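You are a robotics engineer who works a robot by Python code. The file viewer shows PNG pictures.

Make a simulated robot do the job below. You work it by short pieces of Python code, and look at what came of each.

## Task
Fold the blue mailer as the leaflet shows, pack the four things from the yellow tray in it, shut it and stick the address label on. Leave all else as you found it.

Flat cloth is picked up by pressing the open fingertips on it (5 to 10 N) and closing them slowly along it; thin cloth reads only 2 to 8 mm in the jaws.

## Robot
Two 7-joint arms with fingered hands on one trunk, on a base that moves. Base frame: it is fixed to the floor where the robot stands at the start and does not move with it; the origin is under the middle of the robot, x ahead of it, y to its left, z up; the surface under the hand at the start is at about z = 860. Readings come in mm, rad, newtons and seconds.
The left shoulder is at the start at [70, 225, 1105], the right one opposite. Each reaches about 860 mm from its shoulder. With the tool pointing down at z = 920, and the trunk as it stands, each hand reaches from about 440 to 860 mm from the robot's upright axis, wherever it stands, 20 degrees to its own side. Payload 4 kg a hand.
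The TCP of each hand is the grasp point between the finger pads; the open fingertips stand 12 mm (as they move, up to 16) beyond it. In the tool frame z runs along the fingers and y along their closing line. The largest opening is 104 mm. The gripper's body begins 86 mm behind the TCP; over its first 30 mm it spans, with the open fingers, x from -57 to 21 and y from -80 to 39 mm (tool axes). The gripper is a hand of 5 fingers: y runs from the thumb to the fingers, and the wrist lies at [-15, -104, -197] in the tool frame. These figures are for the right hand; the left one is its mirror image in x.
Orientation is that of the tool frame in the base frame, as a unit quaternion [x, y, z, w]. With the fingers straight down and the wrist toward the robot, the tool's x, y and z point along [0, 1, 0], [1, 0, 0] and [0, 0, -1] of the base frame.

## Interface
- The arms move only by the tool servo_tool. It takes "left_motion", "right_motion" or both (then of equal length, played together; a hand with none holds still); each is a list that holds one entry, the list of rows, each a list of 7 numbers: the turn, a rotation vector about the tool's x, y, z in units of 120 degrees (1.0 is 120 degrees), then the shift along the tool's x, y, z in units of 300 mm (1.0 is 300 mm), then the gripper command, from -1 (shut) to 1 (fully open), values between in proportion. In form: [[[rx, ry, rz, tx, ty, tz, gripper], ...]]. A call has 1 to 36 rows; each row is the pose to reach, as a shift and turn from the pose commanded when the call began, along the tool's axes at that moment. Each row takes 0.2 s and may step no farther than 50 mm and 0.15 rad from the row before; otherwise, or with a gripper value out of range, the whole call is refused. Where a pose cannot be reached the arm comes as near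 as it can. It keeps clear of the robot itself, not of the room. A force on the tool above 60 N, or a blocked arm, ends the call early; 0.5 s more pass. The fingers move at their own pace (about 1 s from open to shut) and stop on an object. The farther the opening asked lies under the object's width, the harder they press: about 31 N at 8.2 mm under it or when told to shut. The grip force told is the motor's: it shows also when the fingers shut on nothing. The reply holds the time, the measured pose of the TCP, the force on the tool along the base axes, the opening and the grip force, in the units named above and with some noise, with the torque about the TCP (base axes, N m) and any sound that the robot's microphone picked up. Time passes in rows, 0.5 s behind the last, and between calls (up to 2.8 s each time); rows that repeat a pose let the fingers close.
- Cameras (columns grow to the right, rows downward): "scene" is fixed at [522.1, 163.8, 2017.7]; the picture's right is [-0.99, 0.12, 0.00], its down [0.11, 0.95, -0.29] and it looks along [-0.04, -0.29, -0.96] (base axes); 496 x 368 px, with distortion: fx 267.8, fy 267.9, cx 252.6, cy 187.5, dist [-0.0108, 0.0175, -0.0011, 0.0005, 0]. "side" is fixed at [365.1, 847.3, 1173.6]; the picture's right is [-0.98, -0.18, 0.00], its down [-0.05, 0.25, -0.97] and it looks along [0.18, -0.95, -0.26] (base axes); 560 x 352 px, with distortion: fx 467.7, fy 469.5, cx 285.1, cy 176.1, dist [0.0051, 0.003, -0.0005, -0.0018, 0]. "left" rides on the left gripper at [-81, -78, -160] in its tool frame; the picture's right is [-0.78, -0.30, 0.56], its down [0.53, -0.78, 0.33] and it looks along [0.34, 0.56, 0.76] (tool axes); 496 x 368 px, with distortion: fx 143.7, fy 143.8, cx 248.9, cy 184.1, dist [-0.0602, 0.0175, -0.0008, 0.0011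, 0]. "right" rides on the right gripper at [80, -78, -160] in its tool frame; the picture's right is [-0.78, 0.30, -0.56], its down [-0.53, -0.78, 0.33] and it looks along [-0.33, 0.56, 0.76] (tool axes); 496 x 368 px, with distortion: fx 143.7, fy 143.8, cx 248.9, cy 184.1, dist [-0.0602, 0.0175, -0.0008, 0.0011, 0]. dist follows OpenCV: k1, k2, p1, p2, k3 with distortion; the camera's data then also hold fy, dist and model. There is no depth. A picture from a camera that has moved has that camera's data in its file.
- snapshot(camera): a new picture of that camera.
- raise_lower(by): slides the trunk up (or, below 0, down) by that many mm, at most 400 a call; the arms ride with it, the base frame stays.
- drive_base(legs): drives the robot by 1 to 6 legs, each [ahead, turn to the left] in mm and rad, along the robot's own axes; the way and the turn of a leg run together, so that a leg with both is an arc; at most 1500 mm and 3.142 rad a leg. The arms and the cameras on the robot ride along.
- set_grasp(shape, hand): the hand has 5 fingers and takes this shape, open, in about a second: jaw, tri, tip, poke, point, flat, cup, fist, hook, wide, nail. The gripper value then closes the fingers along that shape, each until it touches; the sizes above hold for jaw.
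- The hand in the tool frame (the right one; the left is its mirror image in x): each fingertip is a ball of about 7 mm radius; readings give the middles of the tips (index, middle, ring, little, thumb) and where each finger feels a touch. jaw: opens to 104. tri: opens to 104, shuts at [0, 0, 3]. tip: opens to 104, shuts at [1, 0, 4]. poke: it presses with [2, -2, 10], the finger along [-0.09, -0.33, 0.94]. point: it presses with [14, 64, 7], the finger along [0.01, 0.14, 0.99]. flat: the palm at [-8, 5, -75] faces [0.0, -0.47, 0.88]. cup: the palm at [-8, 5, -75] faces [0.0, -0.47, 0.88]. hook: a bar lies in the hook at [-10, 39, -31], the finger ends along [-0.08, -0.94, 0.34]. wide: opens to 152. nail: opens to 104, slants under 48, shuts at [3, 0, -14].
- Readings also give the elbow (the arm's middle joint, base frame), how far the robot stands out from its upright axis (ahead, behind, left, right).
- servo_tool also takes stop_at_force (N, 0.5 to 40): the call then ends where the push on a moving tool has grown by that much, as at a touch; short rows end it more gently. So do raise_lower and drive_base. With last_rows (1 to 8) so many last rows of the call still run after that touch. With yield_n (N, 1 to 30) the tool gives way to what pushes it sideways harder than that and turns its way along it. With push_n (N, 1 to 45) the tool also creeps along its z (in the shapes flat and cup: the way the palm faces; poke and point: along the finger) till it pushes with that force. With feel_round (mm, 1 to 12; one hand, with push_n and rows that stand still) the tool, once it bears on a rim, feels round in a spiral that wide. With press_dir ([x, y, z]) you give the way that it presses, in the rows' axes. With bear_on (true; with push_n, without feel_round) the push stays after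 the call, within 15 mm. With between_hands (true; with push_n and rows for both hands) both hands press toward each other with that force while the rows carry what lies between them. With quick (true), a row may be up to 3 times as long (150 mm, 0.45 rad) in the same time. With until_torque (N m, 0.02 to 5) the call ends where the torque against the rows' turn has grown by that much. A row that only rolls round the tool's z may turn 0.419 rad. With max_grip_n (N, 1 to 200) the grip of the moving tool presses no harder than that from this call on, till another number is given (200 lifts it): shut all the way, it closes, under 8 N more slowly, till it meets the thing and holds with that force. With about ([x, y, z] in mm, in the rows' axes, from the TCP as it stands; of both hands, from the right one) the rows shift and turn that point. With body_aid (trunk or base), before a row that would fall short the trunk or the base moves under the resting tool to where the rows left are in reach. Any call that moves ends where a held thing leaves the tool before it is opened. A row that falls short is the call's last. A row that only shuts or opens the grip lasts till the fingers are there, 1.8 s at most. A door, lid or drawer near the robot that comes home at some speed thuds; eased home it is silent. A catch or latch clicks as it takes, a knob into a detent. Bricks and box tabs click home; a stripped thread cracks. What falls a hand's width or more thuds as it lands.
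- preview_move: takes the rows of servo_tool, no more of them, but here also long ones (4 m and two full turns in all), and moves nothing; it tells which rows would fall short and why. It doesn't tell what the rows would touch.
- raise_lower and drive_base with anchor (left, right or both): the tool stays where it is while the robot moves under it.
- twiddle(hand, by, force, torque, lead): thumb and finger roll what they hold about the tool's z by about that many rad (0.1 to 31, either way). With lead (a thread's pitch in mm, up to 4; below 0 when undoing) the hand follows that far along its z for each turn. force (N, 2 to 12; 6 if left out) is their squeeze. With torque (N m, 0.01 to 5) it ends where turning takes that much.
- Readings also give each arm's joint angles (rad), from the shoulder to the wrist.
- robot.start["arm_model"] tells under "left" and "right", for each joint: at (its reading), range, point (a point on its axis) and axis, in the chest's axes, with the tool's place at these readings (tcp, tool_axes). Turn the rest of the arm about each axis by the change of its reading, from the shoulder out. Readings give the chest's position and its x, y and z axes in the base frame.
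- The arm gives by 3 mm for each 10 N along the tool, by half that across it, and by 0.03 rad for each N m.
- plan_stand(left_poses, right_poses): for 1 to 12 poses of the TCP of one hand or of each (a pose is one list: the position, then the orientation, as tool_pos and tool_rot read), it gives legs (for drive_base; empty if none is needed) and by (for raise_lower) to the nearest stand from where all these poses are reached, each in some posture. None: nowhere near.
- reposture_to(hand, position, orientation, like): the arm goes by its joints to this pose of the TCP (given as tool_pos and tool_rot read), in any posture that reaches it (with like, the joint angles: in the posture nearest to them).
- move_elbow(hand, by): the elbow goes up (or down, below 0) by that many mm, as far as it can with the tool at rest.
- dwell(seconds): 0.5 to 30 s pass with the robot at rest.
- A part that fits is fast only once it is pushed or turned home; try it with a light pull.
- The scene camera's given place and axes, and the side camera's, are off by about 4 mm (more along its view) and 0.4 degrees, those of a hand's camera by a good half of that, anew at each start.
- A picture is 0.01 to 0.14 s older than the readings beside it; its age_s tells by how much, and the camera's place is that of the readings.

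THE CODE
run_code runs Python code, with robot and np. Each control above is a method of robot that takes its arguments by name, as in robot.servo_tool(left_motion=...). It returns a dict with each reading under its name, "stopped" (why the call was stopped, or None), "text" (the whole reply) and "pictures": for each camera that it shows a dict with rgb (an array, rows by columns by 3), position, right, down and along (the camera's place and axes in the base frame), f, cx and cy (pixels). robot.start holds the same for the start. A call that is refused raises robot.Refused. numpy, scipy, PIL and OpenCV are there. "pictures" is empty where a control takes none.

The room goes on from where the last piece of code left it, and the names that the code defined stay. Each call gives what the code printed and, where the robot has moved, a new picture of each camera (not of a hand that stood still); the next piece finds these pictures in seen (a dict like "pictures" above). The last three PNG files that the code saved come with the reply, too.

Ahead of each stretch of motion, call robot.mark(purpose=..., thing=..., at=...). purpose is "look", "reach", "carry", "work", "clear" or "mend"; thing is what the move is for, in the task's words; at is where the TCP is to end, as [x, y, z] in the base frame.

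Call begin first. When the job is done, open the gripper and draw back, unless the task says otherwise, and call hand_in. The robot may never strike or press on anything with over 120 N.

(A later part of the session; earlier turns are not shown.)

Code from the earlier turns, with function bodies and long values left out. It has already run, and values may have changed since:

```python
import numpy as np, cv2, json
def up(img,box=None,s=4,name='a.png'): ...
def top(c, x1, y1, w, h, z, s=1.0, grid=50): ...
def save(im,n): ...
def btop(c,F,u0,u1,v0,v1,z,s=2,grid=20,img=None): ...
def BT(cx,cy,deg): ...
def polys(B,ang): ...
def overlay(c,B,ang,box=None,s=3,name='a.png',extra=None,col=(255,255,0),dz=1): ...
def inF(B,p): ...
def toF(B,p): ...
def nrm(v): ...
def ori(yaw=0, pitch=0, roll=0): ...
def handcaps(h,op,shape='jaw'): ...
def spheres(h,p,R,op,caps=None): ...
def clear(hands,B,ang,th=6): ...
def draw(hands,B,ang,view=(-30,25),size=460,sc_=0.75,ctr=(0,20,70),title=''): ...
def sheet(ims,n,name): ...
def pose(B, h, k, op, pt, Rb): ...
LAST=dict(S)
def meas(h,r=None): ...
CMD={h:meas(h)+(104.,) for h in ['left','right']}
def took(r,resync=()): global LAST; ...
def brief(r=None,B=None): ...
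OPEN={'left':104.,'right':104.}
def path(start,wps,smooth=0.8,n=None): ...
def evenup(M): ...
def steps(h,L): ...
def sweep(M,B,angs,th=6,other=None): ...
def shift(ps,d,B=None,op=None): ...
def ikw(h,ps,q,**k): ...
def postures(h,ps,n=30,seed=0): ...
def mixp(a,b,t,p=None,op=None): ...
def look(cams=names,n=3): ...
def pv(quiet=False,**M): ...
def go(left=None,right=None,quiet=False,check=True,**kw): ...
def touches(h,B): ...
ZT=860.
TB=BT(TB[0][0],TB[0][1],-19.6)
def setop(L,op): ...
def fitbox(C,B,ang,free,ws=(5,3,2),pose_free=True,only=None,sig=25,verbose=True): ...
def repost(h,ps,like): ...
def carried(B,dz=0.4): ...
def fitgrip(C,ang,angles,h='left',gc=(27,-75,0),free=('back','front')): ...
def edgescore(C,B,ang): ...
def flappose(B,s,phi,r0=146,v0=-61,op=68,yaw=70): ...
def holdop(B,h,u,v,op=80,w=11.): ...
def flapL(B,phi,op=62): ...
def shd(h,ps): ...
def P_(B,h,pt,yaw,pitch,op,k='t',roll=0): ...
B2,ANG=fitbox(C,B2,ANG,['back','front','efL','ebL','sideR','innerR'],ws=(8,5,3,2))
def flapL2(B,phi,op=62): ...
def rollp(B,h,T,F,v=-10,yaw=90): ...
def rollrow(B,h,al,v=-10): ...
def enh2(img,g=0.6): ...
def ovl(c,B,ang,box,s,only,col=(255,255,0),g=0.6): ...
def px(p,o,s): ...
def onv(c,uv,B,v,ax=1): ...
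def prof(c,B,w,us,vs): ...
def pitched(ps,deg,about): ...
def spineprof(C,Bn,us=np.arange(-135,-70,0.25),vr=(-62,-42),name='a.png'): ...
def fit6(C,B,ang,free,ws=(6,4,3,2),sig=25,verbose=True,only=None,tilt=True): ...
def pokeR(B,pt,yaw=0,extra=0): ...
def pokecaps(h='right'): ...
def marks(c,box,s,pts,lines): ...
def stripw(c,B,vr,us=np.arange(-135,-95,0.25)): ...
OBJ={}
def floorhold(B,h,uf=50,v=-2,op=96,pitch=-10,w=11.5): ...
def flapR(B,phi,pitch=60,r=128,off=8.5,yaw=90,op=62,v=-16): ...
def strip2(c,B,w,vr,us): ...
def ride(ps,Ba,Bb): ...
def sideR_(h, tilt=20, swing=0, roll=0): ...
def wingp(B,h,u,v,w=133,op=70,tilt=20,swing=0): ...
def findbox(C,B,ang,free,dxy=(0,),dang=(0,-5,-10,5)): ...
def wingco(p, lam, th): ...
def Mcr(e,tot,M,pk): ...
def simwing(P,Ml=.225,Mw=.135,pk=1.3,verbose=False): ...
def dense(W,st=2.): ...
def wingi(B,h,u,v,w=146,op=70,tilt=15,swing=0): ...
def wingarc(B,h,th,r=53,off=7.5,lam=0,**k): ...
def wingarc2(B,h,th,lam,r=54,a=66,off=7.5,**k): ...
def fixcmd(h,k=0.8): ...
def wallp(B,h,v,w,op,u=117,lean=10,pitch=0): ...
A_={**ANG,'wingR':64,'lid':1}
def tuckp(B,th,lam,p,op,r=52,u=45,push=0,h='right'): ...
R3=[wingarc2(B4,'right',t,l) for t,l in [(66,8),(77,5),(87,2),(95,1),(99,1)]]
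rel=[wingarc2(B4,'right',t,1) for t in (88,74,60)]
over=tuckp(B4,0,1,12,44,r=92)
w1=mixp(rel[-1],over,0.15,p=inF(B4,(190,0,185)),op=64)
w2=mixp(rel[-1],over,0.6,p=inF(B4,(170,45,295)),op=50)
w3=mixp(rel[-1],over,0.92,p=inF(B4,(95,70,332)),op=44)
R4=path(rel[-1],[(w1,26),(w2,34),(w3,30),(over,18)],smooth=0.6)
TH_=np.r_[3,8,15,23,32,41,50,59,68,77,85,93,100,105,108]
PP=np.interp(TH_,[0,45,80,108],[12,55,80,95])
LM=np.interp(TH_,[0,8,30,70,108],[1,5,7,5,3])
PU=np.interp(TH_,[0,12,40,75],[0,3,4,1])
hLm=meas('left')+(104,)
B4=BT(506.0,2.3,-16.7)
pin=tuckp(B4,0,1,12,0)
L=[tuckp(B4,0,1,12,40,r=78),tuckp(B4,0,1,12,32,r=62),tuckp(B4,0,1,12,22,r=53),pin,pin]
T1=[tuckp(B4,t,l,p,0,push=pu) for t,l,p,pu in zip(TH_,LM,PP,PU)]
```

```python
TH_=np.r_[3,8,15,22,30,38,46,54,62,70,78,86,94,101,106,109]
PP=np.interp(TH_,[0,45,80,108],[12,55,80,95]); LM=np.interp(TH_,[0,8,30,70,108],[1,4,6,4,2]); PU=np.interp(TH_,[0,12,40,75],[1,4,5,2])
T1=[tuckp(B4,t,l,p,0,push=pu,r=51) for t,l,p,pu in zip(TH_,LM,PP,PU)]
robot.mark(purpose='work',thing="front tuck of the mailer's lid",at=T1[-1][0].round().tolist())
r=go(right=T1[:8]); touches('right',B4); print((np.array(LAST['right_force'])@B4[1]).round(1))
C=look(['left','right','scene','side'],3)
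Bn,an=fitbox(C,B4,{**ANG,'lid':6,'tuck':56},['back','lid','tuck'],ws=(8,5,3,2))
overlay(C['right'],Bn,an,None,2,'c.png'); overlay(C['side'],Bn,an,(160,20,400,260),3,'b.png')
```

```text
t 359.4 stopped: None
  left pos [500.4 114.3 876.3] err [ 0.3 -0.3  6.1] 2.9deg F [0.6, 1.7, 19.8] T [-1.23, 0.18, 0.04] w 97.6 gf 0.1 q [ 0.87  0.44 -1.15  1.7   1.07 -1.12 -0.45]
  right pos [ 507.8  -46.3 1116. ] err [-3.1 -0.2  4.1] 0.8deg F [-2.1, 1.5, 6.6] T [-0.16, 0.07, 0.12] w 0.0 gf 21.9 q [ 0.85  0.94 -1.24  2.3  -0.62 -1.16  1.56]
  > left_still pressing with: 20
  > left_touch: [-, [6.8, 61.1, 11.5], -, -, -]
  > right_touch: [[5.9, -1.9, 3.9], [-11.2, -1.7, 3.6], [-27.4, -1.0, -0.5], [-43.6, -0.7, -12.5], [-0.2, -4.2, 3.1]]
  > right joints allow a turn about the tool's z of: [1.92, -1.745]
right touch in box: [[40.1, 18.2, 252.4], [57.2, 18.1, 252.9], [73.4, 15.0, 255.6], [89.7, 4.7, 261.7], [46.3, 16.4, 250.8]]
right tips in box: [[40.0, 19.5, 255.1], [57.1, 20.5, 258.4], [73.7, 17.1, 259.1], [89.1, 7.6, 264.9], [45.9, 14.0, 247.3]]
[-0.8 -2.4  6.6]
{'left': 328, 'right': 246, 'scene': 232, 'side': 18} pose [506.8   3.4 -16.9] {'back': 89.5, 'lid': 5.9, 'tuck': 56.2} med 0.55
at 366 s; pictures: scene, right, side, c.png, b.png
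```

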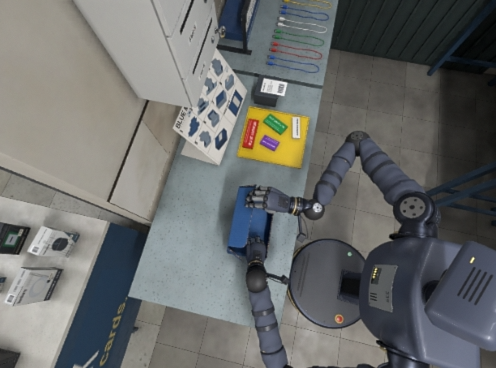

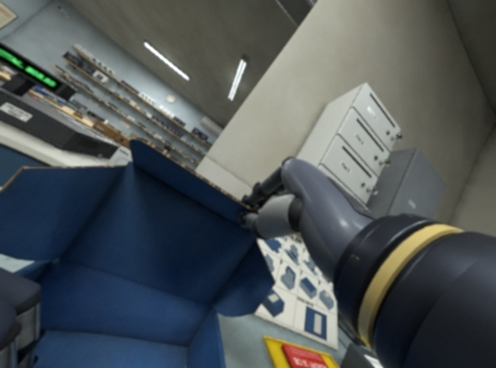

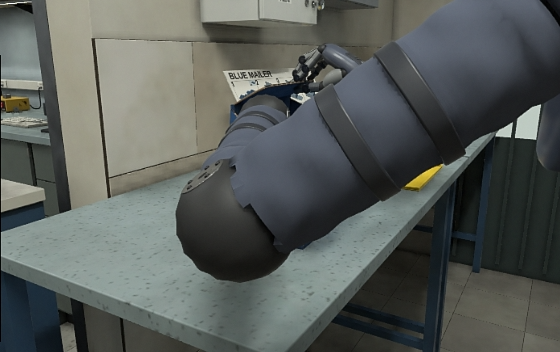

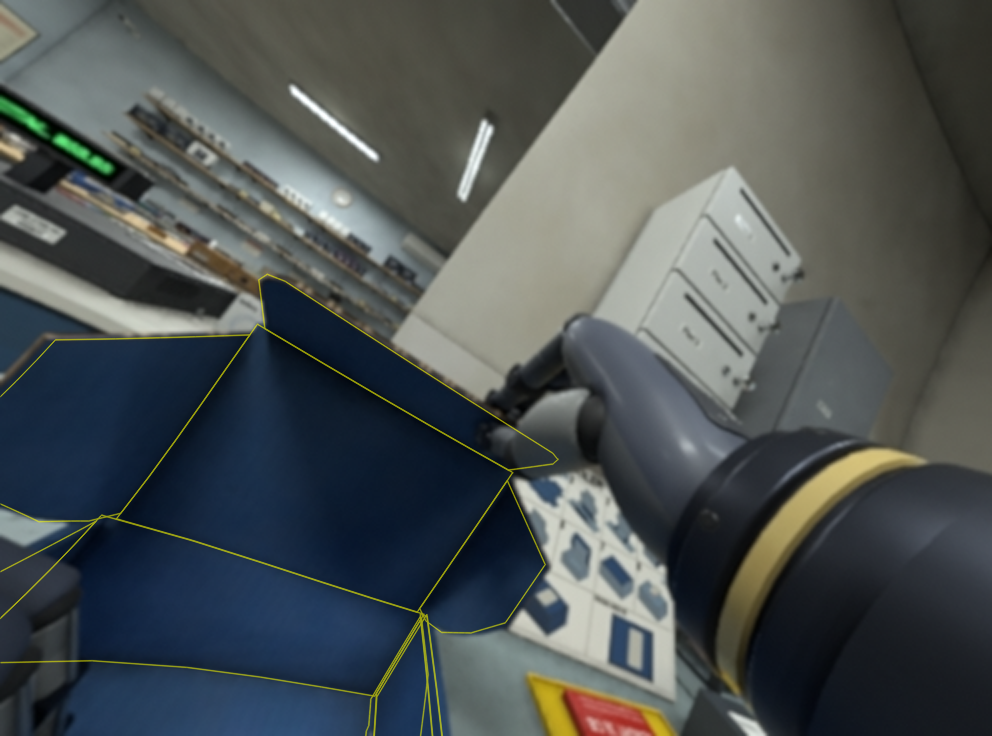

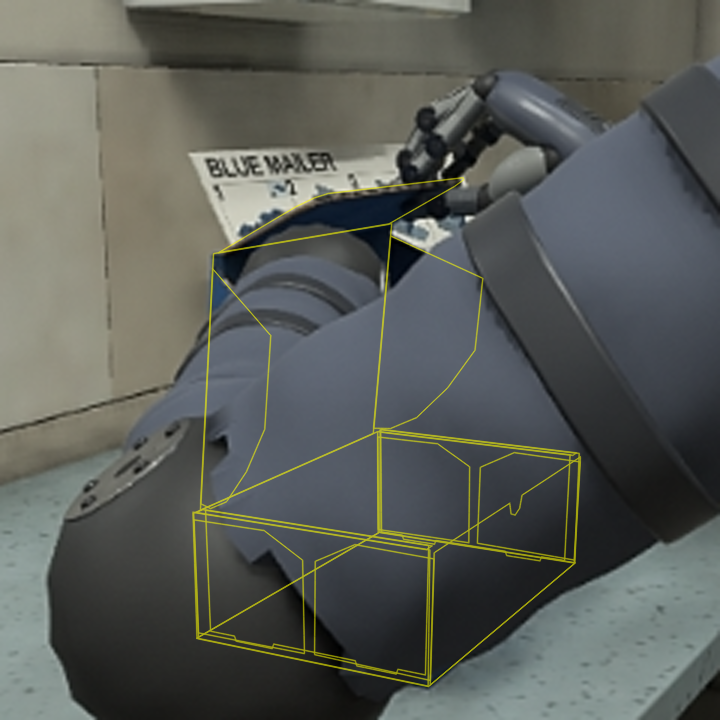

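```python
r=go(right=T1[8:]); touches('right',B4); print((np.array(LAST['right_force'])@B4[1]).round(1))
C=look(['left','right','scene','side'],3)
Bn,an=fitbox(C,B4,{**ANG,'lid':2,'tuck':104},['back','lid','tuck'],ws=(8,5,3,2))
overlay(C['right'],Bn,an,None,2,'c.png'); overlay(C['side'],Bn,an,(160,20,400,260),3,'b.png')
```

```text
t 370.9 stopped: None
  left pos [500.4 113.8 876.4] err [ 0.3 -0.8  6.2] 3.0deg F [1.6, 1.5, 20.2] T [-1.18, 0.17, 0.04] w 97.5 gf 0.2 q [ 0.87  0.44 -1.15  1.7   1.07 -1.12 -0.45]
  right pos [ 510.3  -48.  1070.8] err [-3.1 -1.1  3.1] 1.0deg F [-1.5, -0.6, 7.8] T [-0.09, -0.22, 0.04] w 0.0 gf 22.0 q [ 0.64  0.76 -1.34  1.8  -1.65 -1.34  2.18]
  > left_still pressing with: 20
  > left_touch: [-, [6.7, 62.5, 10.6], -, -, -]
  > right_touch: [[7.5, 0.1, 4.7], [-10.1, -1.3, 4.9], [-27.5, -1.6, 2.2], -, [-0.2, -4.3, 0.9]]
  > right joints allow a turn about the tool's z of: [2.793, -1.571]
right touch in box: [[39.5, 23.3, 211.4], [57.1, 23.6, 210.0], [74.5, 20.9, 209.5], None, [47.2, 19.9, 206.6]]
right tips in box: [[40.7, 22.3, 214.6], [57.2, 22.4, 215.4], [74.3, 18.2, 213.9], [88.5, 5.4, 212.4], [46.4, 23.1, 202.0]]
[ 1.  -1.3  7.8]
{'left': 292, 'right': 148, 'scene': 237, 'side': 14} pose [506.5   3.6 -16.8] {'back': 92.6, 'lid': -1.5, 'tuck': 109.2} med 0.57
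at 372 s; pictures: scene, right, side, c.png, b.png
```

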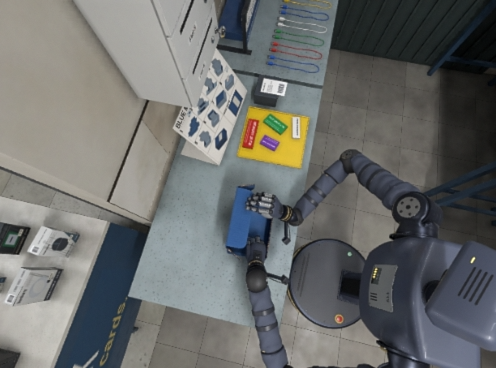

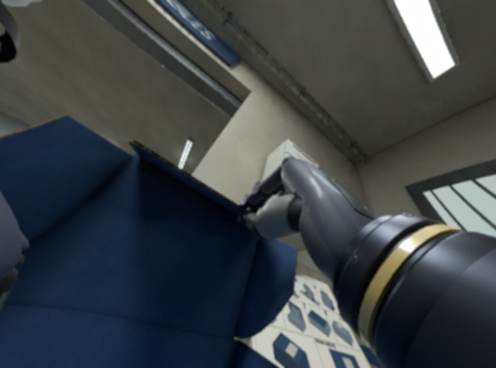

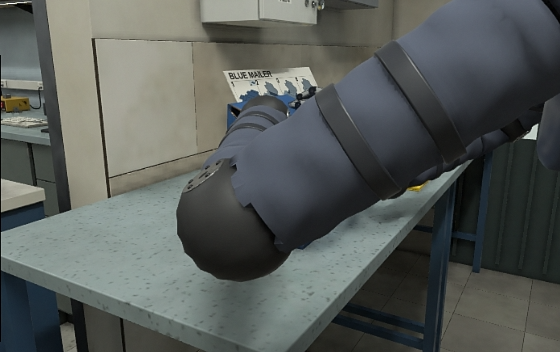

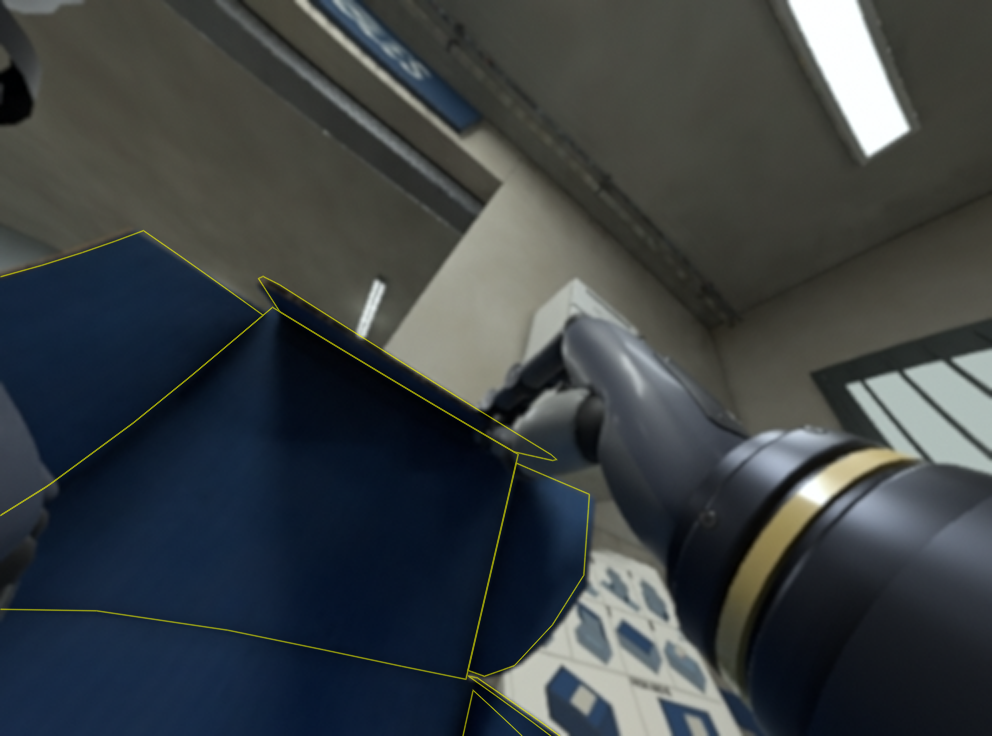

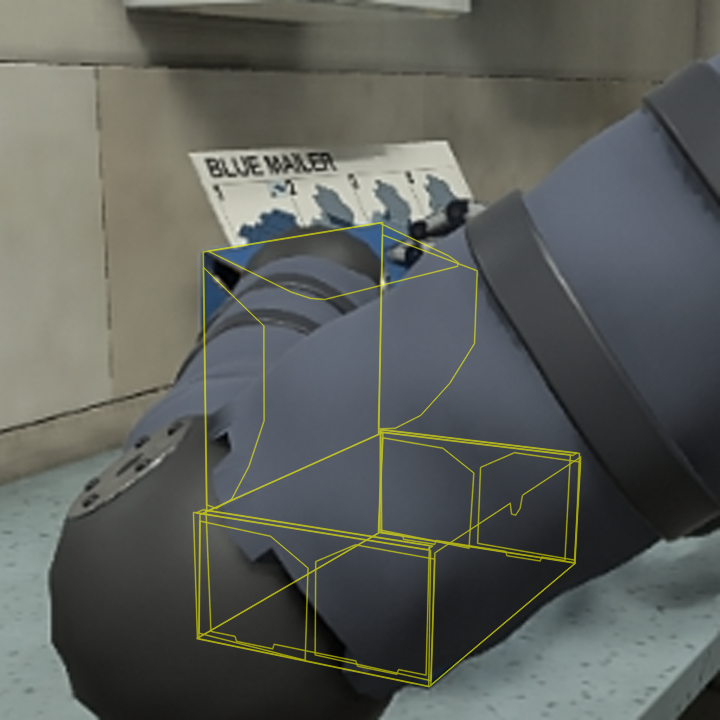

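```python
B4=BT(506.5,3.4,-16.8); ANG.update(tuck=77,lid=1,back=90,front=89)
xy=np.array(LAST['robot x, y, heading'],float); print(xy)
def drv(s,legs):
    x,y,h=s; out=[]
    for d,t in legs:
        for k in range(20):
            x+=d/20*np.cos(h+t/40); y+=d/20*np.sin(h+t/40); h+=t/20; out.append((x,y,h))
    return np.array(out)
legs=[[0,1.3],[-165,0],[70,-1.225]]
tr=drv(xy,legs); print(tr[-1],toF(TB,[tr[-1][0],tr[-1][1],0]).round(),np.degrees(tr[-1][2]))
def RF(s): return BT(s[0],s[1],np.degrees(s[2]))   # u right, v ahead
F0,F1=RF(xy),RF(tr[-1]); print('box in robot frame after',toF(F1,B4[0]).round())
waitL=ride(wingi(B4,'left',235,20,165,op=50),F1,F0)
readyR=P_(F0,'right',(310,420,300),35,10,70,None)
c0=CMD['left']; l1=shift(c0,(2,-12,70),B4); l2=shift(c0,(-12,-40,122),B4,op=80); l3=mixp(l2,waitL,0.25,p=l2[0]+B4[1]@np.array([-90,-15,15]),op=66)
LL=path(c0,[(l1,22),(l2,26),(l3,30),(waitL,32)],smooth=0.6)
rel=[tuckp(B4,t,1,p,op,r=51) for t,p,op in [(100,92,0),(90,87,0),(80,82,14),(78,80,34)]]
r1=shift(rel[-1],(6,-52,14),B4,op=46); r2=mixp(r1,readyR,0.45,p=inF(B4,(110,-70,290)))
RR=rel+path(rel[-1],[(r1,22),(r2,30),(readyR,32)],smooth=0.6)
LL=[c0]*4+LL
M=evenup({'left':LL,'right':RR}); print(len(LL),len(RR),steps('left',LL),steps('right',RR))
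for i in range(4,len(M['left'])):
    c=clear({h:M[h][i] for h in M},B4,ANG,14)
    if c: print(i,c)
print([round(shd('right',p)) for p in RR[::2]],round(shd('left',waitL)))
pv(left=LL,right=RR)
for s in tr[::4]:
    c=clear({'left':ride(waitL,F0,RF(s)),'right':ride(readyR,F0,RF(s))},B4,ANG,45)
    if c: print(s.round(2),c)
```

```text
[ 49.2   306.8    -0.388]
[ 10.982 195.718  -0.313] [ 362. -338. -860.] -17.933578987594803
box in robot frame after [ 30. 531.   0.]
27 19 (np.float64(25.029156553154333), np.float64(0.1244120137344403)) (np.float64(19.53372910915771), np.float64(0.11808014138252573))
4 ['l.i2-base 1', 'l.t0-efL 8', 'l.t0-sideL 5', 'l.t0-spineL 5', 'l.t0-innerL 11', 'l.i2-TABLE 3']
5 ['l.i0-front 13', 'l.t0-sideL 13', 'l.t0-spineL 13']
6 ['l.i1-front 13']
7 ['l.i2-front 11']
8 ['l.i2-front 13']
[411, 365, 349, 311, 260, 230, 231, 255, 292, 320] 425
27 rows; ['right hand would fall short: row 11, 12, 13, 14, 15, 16, 17, 18, 19 (row 11: joint 4 at its end (1 is at the shoulder); short by 12.0 mm and 0.087 rad; another posture of the arm reaches the last pose; with body_aid the robot looks for a place from which the rows are in reach)']
at 372 s; pictures: scene, side
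```

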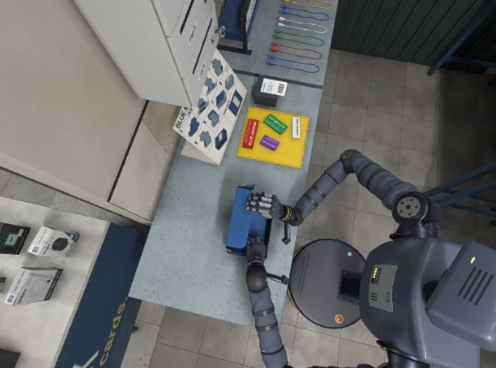

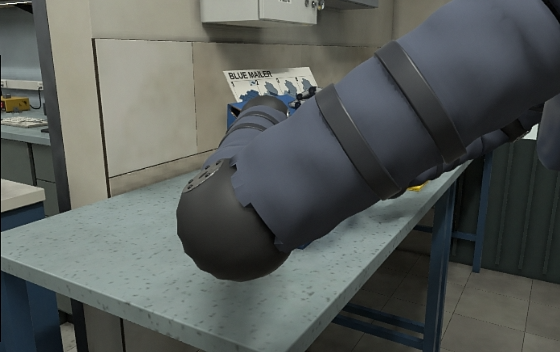

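```python
import inspect
C=look()
for k in C: print(k,C[k]['rgb'].shape)
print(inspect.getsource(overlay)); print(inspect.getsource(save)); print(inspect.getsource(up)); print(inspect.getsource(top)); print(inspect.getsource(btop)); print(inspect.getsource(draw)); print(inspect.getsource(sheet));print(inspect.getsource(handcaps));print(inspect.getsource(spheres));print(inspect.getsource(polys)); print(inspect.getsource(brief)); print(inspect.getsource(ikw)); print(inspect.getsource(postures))
print(OBJ)
print(OPEN,CMD)
print(LAST.keys())
```

```text
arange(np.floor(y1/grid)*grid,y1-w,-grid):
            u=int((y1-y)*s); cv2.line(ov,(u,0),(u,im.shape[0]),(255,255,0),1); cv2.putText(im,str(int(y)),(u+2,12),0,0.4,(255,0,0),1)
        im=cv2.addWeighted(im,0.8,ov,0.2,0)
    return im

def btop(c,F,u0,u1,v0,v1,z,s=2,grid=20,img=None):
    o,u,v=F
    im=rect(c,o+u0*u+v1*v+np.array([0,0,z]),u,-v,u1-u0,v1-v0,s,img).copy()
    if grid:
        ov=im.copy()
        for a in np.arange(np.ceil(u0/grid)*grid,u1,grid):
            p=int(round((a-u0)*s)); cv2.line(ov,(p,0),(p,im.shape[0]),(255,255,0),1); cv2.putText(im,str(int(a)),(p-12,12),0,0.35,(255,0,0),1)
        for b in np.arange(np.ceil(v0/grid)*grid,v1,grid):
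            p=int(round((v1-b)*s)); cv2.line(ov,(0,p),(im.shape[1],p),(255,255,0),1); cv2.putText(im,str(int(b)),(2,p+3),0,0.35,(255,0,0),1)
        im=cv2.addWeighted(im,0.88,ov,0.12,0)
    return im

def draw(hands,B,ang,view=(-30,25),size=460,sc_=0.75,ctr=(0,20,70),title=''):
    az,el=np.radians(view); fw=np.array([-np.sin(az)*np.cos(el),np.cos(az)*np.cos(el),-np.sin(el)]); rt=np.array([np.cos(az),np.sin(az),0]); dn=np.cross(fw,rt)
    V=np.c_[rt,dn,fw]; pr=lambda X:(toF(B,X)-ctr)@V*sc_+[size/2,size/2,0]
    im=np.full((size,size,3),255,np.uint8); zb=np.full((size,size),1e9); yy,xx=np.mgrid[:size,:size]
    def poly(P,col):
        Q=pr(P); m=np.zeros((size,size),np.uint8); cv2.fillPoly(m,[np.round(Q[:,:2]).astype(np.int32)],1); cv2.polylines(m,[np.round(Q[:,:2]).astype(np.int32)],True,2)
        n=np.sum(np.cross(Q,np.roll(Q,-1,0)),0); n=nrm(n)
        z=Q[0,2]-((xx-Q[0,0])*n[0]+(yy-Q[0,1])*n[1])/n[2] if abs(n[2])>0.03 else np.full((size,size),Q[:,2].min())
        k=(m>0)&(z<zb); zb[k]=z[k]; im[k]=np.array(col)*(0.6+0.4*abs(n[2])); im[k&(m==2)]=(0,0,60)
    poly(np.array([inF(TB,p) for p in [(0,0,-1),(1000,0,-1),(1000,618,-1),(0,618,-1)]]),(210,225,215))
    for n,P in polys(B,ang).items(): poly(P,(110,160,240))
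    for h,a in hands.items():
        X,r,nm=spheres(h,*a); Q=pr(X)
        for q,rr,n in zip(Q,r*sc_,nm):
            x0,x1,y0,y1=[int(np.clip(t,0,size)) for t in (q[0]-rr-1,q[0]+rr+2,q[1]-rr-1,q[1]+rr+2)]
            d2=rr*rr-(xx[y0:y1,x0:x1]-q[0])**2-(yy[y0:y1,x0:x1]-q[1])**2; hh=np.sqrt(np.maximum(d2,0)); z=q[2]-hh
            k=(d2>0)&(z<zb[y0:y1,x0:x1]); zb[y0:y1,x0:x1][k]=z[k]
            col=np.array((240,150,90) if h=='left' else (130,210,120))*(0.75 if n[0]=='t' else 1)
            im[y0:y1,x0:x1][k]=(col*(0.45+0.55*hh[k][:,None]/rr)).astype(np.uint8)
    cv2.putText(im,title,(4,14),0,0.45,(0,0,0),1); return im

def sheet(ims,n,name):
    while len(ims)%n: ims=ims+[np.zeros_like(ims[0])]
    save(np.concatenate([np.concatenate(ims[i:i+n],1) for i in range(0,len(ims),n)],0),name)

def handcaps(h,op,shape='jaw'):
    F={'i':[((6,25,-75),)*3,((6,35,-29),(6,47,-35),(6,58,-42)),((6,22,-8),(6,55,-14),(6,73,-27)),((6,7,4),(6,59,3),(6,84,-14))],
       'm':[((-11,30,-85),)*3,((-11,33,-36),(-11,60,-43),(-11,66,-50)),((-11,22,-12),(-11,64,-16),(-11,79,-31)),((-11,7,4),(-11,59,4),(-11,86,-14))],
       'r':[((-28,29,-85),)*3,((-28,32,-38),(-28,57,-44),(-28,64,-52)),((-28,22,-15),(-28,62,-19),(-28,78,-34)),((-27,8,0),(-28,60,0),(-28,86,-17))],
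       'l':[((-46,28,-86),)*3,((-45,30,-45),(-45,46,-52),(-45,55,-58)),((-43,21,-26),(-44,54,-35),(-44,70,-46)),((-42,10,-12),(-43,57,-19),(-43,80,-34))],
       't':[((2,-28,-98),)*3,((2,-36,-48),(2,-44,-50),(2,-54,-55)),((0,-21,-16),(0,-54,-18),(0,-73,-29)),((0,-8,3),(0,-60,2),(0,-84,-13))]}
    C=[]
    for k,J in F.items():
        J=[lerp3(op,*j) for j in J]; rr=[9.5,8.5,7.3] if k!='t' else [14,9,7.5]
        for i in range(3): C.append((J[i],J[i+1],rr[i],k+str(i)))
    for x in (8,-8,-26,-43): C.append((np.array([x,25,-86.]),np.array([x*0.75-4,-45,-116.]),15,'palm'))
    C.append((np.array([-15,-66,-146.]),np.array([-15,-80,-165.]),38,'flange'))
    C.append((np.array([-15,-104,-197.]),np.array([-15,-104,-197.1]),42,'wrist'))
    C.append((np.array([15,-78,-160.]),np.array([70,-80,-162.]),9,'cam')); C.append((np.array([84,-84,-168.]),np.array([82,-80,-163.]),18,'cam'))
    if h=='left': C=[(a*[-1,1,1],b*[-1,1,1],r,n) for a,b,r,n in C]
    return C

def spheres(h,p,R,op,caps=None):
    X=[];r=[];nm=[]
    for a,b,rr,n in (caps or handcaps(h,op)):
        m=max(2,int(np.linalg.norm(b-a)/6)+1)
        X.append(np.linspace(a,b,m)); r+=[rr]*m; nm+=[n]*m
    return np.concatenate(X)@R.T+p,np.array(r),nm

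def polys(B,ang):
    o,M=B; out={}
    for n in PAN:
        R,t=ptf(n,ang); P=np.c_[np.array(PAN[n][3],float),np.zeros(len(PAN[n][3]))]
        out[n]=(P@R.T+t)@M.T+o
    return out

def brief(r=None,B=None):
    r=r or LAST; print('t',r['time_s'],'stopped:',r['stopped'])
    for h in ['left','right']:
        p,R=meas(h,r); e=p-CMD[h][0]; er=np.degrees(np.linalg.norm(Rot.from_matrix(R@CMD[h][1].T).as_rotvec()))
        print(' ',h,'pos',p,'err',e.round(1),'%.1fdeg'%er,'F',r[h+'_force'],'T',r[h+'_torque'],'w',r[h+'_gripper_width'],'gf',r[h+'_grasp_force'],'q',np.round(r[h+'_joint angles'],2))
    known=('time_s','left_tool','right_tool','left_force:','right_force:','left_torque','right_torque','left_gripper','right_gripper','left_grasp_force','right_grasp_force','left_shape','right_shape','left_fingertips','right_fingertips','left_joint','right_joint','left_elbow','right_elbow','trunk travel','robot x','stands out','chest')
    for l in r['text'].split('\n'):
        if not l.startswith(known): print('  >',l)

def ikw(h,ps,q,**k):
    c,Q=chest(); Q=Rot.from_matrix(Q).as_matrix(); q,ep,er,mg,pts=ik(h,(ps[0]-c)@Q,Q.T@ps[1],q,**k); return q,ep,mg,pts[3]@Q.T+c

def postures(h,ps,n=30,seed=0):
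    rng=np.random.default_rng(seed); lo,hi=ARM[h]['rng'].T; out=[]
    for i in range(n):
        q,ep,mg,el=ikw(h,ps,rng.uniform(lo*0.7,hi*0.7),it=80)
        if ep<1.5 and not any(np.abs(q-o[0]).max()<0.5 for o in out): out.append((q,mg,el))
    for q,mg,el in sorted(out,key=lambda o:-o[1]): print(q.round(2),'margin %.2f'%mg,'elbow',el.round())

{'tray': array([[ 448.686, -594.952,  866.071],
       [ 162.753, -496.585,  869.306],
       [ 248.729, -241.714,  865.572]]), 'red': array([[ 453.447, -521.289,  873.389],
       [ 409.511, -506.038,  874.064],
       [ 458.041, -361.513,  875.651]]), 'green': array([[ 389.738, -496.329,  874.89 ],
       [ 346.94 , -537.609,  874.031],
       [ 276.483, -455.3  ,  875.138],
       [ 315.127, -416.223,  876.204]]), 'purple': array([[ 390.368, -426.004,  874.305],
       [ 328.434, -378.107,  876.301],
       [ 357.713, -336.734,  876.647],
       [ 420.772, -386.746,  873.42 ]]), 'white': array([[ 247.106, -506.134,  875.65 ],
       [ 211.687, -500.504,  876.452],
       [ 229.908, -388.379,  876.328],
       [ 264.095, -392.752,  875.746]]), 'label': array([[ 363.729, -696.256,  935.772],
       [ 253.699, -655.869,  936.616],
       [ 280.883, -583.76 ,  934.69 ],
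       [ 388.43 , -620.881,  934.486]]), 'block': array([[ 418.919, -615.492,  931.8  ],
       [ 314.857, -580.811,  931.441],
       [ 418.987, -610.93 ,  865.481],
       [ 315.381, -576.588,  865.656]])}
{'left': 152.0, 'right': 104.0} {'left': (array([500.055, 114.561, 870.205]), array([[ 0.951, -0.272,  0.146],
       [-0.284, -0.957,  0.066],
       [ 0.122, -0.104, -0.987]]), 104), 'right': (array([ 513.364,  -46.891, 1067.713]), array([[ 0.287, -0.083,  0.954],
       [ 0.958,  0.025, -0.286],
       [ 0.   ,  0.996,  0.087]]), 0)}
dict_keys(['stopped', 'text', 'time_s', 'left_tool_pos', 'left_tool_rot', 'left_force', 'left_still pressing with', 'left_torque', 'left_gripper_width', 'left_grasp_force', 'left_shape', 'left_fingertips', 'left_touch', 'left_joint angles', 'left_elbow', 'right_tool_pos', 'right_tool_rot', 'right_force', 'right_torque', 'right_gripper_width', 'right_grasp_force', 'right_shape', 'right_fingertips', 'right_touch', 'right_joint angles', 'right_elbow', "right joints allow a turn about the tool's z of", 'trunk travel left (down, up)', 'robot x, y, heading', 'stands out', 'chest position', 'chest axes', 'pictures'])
at 372 s; pictures: none, as the robot has not moved
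```

```python
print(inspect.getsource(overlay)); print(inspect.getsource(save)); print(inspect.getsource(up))
save(up(C['scene']['rgb'],2),'sc.png')
save(up(C['side']['rgb'],2),'sd.png')
np.set_printoptions(precision=1,suppress=True)
print(ANG)
print('LL',len(LL)); 
for p in LL: print(toF(B4,p[0]),p[2], round(shd('left',p)))
print('RR',len(RR))
for p in RR: print(toF(B4,p[0]),p[2], round(shd('right',p)), (B4[1].T@p[1][:,2]).round(2))
print(LAST['robot x, y, heading'],LAST['chest position'],LAST['stands out'],LAST['trunk travel left (down, up)'])
```

```text
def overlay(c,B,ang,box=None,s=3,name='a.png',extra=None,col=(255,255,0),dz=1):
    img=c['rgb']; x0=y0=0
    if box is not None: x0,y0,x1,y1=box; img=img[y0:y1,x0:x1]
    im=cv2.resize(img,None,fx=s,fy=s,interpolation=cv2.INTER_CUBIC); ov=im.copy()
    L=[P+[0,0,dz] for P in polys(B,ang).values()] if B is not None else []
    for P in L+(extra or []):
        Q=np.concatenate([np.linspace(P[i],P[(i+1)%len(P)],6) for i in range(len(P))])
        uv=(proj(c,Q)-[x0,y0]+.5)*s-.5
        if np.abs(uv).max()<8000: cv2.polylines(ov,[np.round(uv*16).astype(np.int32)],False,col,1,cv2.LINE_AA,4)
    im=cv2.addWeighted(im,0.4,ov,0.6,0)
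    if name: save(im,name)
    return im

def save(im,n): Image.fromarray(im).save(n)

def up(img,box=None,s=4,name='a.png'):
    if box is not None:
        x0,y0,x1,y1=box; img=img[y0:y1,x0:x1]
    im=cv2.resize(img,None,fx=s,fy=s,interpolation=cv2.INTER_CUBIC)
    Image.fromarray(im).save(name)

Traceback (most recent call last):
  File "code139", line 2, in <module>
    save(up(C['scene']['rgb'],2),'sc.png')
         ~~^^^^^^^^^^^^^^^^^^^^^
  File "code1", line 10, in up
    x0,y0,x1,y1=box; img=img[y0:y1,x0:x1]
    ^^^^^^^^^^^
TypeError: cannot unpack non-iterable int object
at 372 s; pictures: none, as the robot has not moved
```

```python
up(C['scene']['rgb'],None,2,'sc.png')
up(C['side']['rgb'],None,2,'sd.png')
np.set_printoptions(precision=1,suppress=True)
print(ANG)
print('LL',len(LL)); 
for p in LL: print(toF(B4,p[0]),p[2], round(shd('left',p)))
print('RR',len(RR))
for p in RR: print(toF(B4,p[0]),p[2], round(shd('right',p)), np.degrees(np.arccos(-(B4[1].T@p[1][:,2])[2])).round())
print(LAST['robot x, y, heading'],LAST['chest position'],LAST['stands out'],LAST['trunk travel left (down, up)'])
```

```text
{'back': 90, 'lid': 1, 'front': 89, 'efL': 90, 'ebL': 90, 'efR': 90, 'ebR': 90, 'sideR': 90, 'spineR': 90, 'innerR': 90, 'sideL': 90, 'spineL': 90, 'innerL': 90, 'tuck': 77, 'wingL': 62, 'wingR': 66}
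LL 27
[-104.6  -38.3   10.2] 104 461
[-104.6  -38.3   10.2] 104 461
[-104.6  -38.3   10.2] 104 461
[-104.6  -38.3   10.2] 104 461
[-104.3  -40.    20.4] 103.99999999999999 456
[-103.7  -43.5   40.3] 103.99999999999999 447
[-103.1  -47.2   61.9] 103.89930856923273 439
[-104.5  -53.4   83.7] 100.88869442786468 428
[-109.4  -64.1  105.8] 92.2055737271917 412
[-117.6  -74.9  125.4] 82.8980340231692 396
[-134.7  -81.2  135. ] 77.29668490372259 383
[-156.7  -85.   138.9] 73.75550648363159 373
[-178.9  -88.7  142.6] 70.29958871980638 364
[-199.6  -91.   146. ] 67.09575891375012 360
[-213.3  -86.9  148. ] 65.04027786620348 363
[-222.7  -79.   149.1] 63.688308674499346 372
[-231.8  -70.8  150.1] 62.37176617801642 380
[-241.   -62.6  151.2] 61.05522368153349 388
[-250.2  -54.5  152.3] 59.73868118505055 395
[-259.3  -46.3  153.3] 58.42213868856762 402
[-268.5  -38.1  154.4] 57.10559619208469 408
[-277.7  -30.   155.4] 55.78905369560178 413
[-286.8  -21.8  156.5] 54.472511199118834 418
[-296.   -13.6  157.6] 53.155968702635896 421
[-305.2   -5.5  158.6] 51.83942620615295 423
[-313.7    2.1  159.6] 50.61981621905388 424
[-318.     5.9  160.1] 50 425
RR 19
[ 45.   20.6 218.3] 0 411 92.0
[ 45.   19.7 227.4] 0 387 87.0
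[ 45.   20.3 236.6] 14 365 82.0
[ 45.   20.7 238.4] 34 358 80.0
[ 46.   11.6 240.9] 36.09972280873378 349 80.0
[ 48.1  -6.6 245.8] 40.28129896896211 331 80.0
[ 51.7 -24.9 251.4] 44.56775293031007 311 79.0
[ 60.1 -36.9 258.2] 47.582714343094885 285 75.0
[ 71.7 -44.9 265.6] 49.792464738504464 260 69.0
[ 83.5 -52.6 273.1] 51.95027408119062 241 63.0
[ 95.3 -60.4 280.6] 54.108083423876764 230 57.0
[107.2 -68.5 287.4] 56.26589276656291 227 50.0
[119.9 -78.3 291.1] 58.42370210924906 231 44.0
[132.9 -89.1 292.9] 60.581511451935185 241 38.0
[ 146.  -100.   294.5] 62.73932079462134 255 31.0
[ 159.1 -110.9  296.1] 64.89713013730749 273 25.0
[ 172.2 -121.8  297.8] 67.05493947999365 292 19.0
[ 184.1 -131.7  299.3] 69.01491988092093 311 13.0
[ 190.1 -136.7  300. ] 70 320 10.0
[49.2, 306.8, -0.388] [44.9, 306.8, 1238.6] [576.0, 270.0, 424.0, 509.0] [-735.0, 205.0]
at 372 s; pictures: sc.png, sd.png
```

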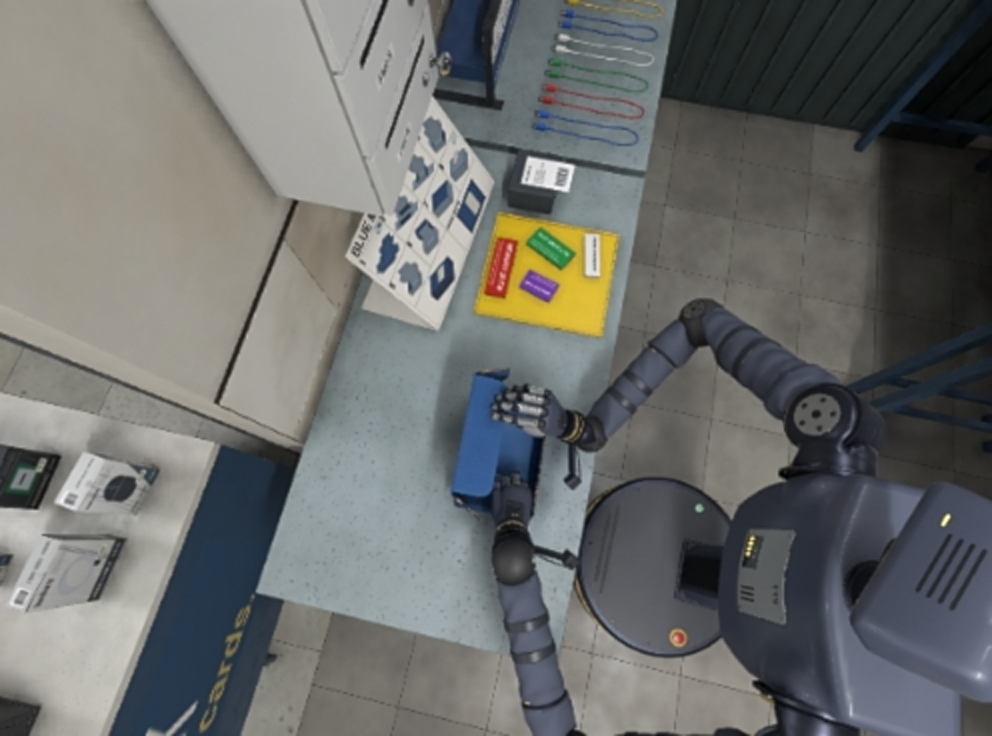

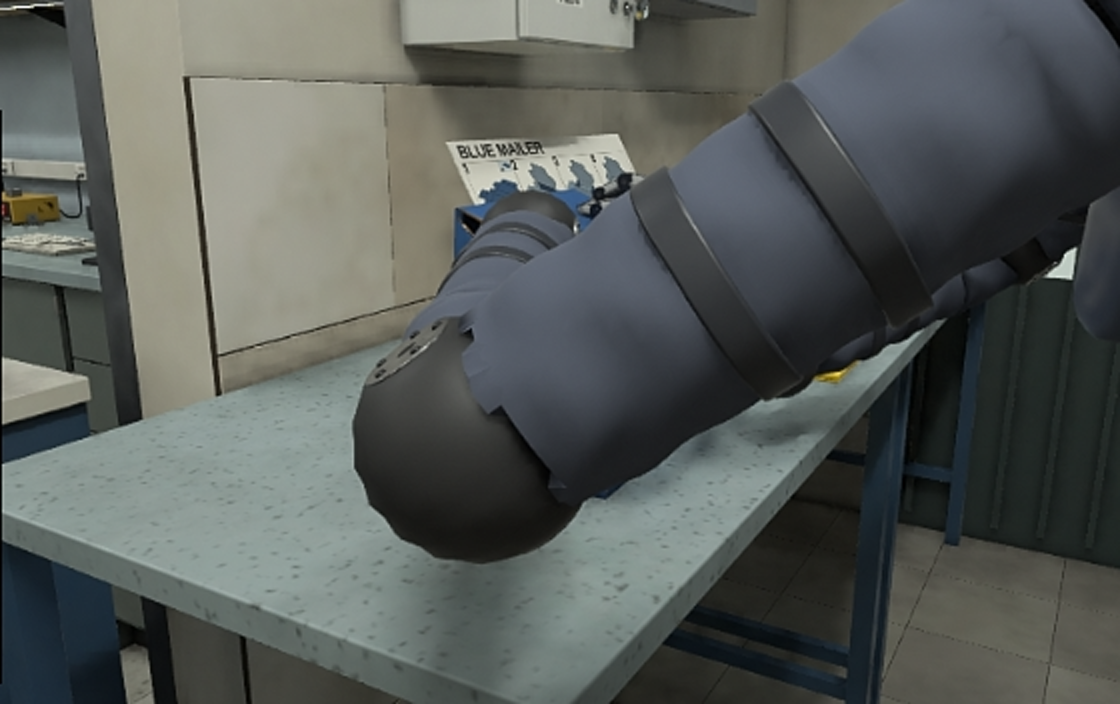

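```python
c0=robot.start['pictures']['scene']
cs=C['scene']
def circ(x,y,r,z): return np.array([[x+r*np.cos(t),y+r*np.sin(t),z] for t in np.linspace(0,2*np.pi,24,endpoint=False)])
s0=LAST['robot x, y, heading']
legsB=[[-230,0.55],[0,-0.95],[240,0.47]]
T=drv(s0,legsB); print(T[[19,39,59]], toF(TB,[T[-1,0],T[-1,1],ZT]), toF(TB,[s0[0],s0[1],ZT]))
cc=dict(cs); cc['rgb']=c0['rgb']
overlay(cc,None,None,None,2,'a.png',extra=[circ(s0[0],s0[1],270,0),circ(T[19,0],T[19,1],270,0),circ(T[-1,0],T[-1,1],270,0)])
overlay(cs,None,None,None,2,'b.png',extra=[circ(s0[0],s0[1],270,0),circ(T[19,0],T[19,1],270,0),circ(T[-1,0],T[-1,1],270,0)])
save(np.concatenate([cv2.resize(C[k]['rgb'],None,fx=1.5,fy=1.5) for k in ('left','right')],1),'c.png')
```

```text
[[-176.5  332.4    0.2]
 [-176.5  332.4   -0.8]
 [  25.9  207.5   -0.3]] [ 345.5 -328.1    0. ] [ 244.2 -339.5    0. ]
at 372 s; pictures: a.png, b.png, c.png
```

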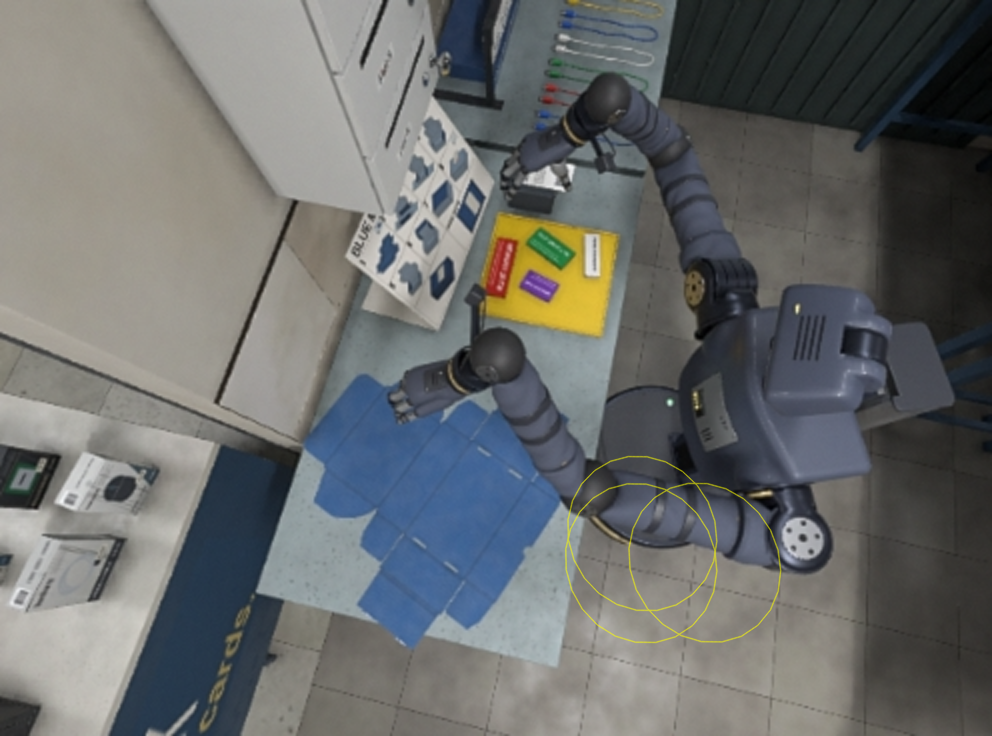

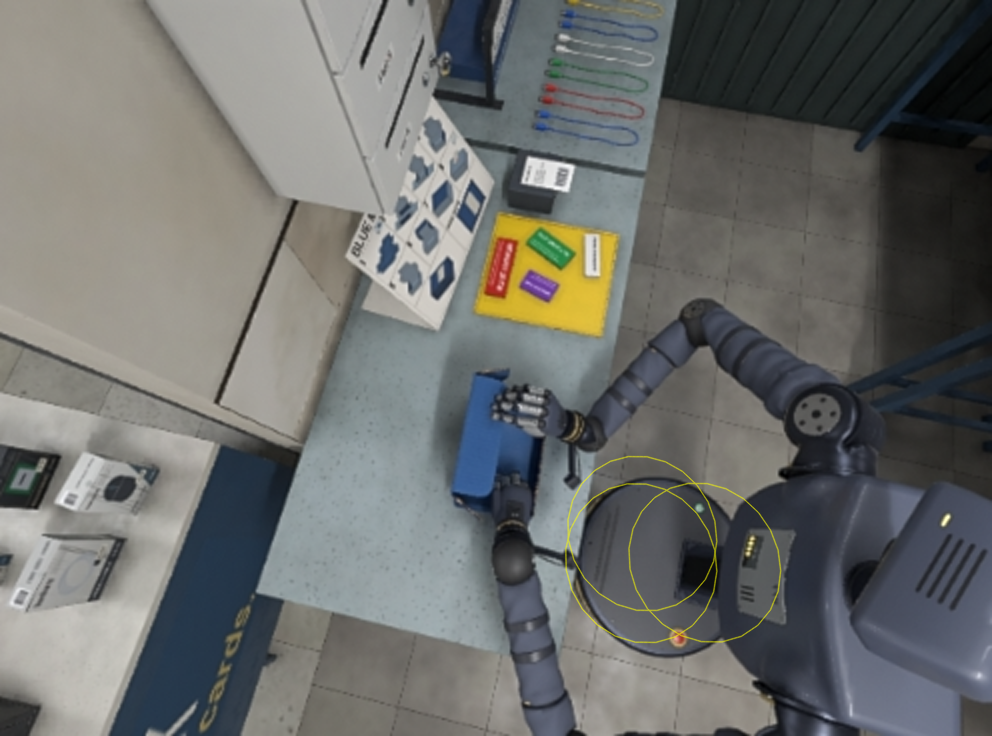

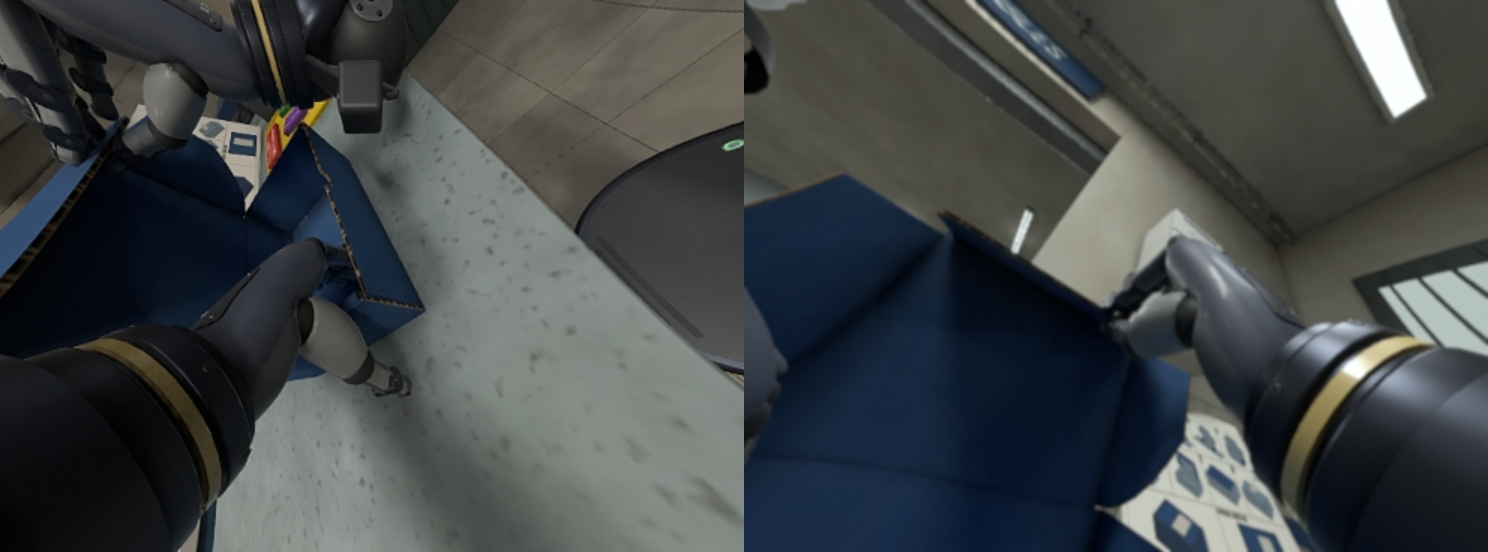

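```python
np.set_printoptions(precision=2,suppress=True)
print((B4[1].T@waitL[1]))
print(len(rel),[ (toF(B4,p[0]).round(),p[2]) for p in rel])
print(LAST['left_still pressing with'], LAST['left_force'], LAST['right_force'], LAST['left_joint angles'], LAST['left_elbow'], LAST['right_elbow'])
print(meas('left')[0]-CMD['left'][0])
```

```text
[[-0.26  0.07  0.96]
 [ 0.02  1.   -0.07]
 [-0.97  0.   -0.26]]
4 [(array([ 45.,  21., 218.]), 0), (array([ 45.,  20., 227.]), 0), (array([ 45.,  20., 237.]), 14), (array([ 45.,  21., 238.]), 34)]
20 [1.6, 1.5, 20.2] [-1.5, -0.6, 7.8] [0.866, 0.44, -1.147, 1.702, 1.068, -1.117, -0.449] [464.5, 510.3, 1046.9] [90.9, -185.1, 1037.4]
[ 0.34 -0.76  6.2 ]
at 372 s; pictures: none, as the robot has not moved
```

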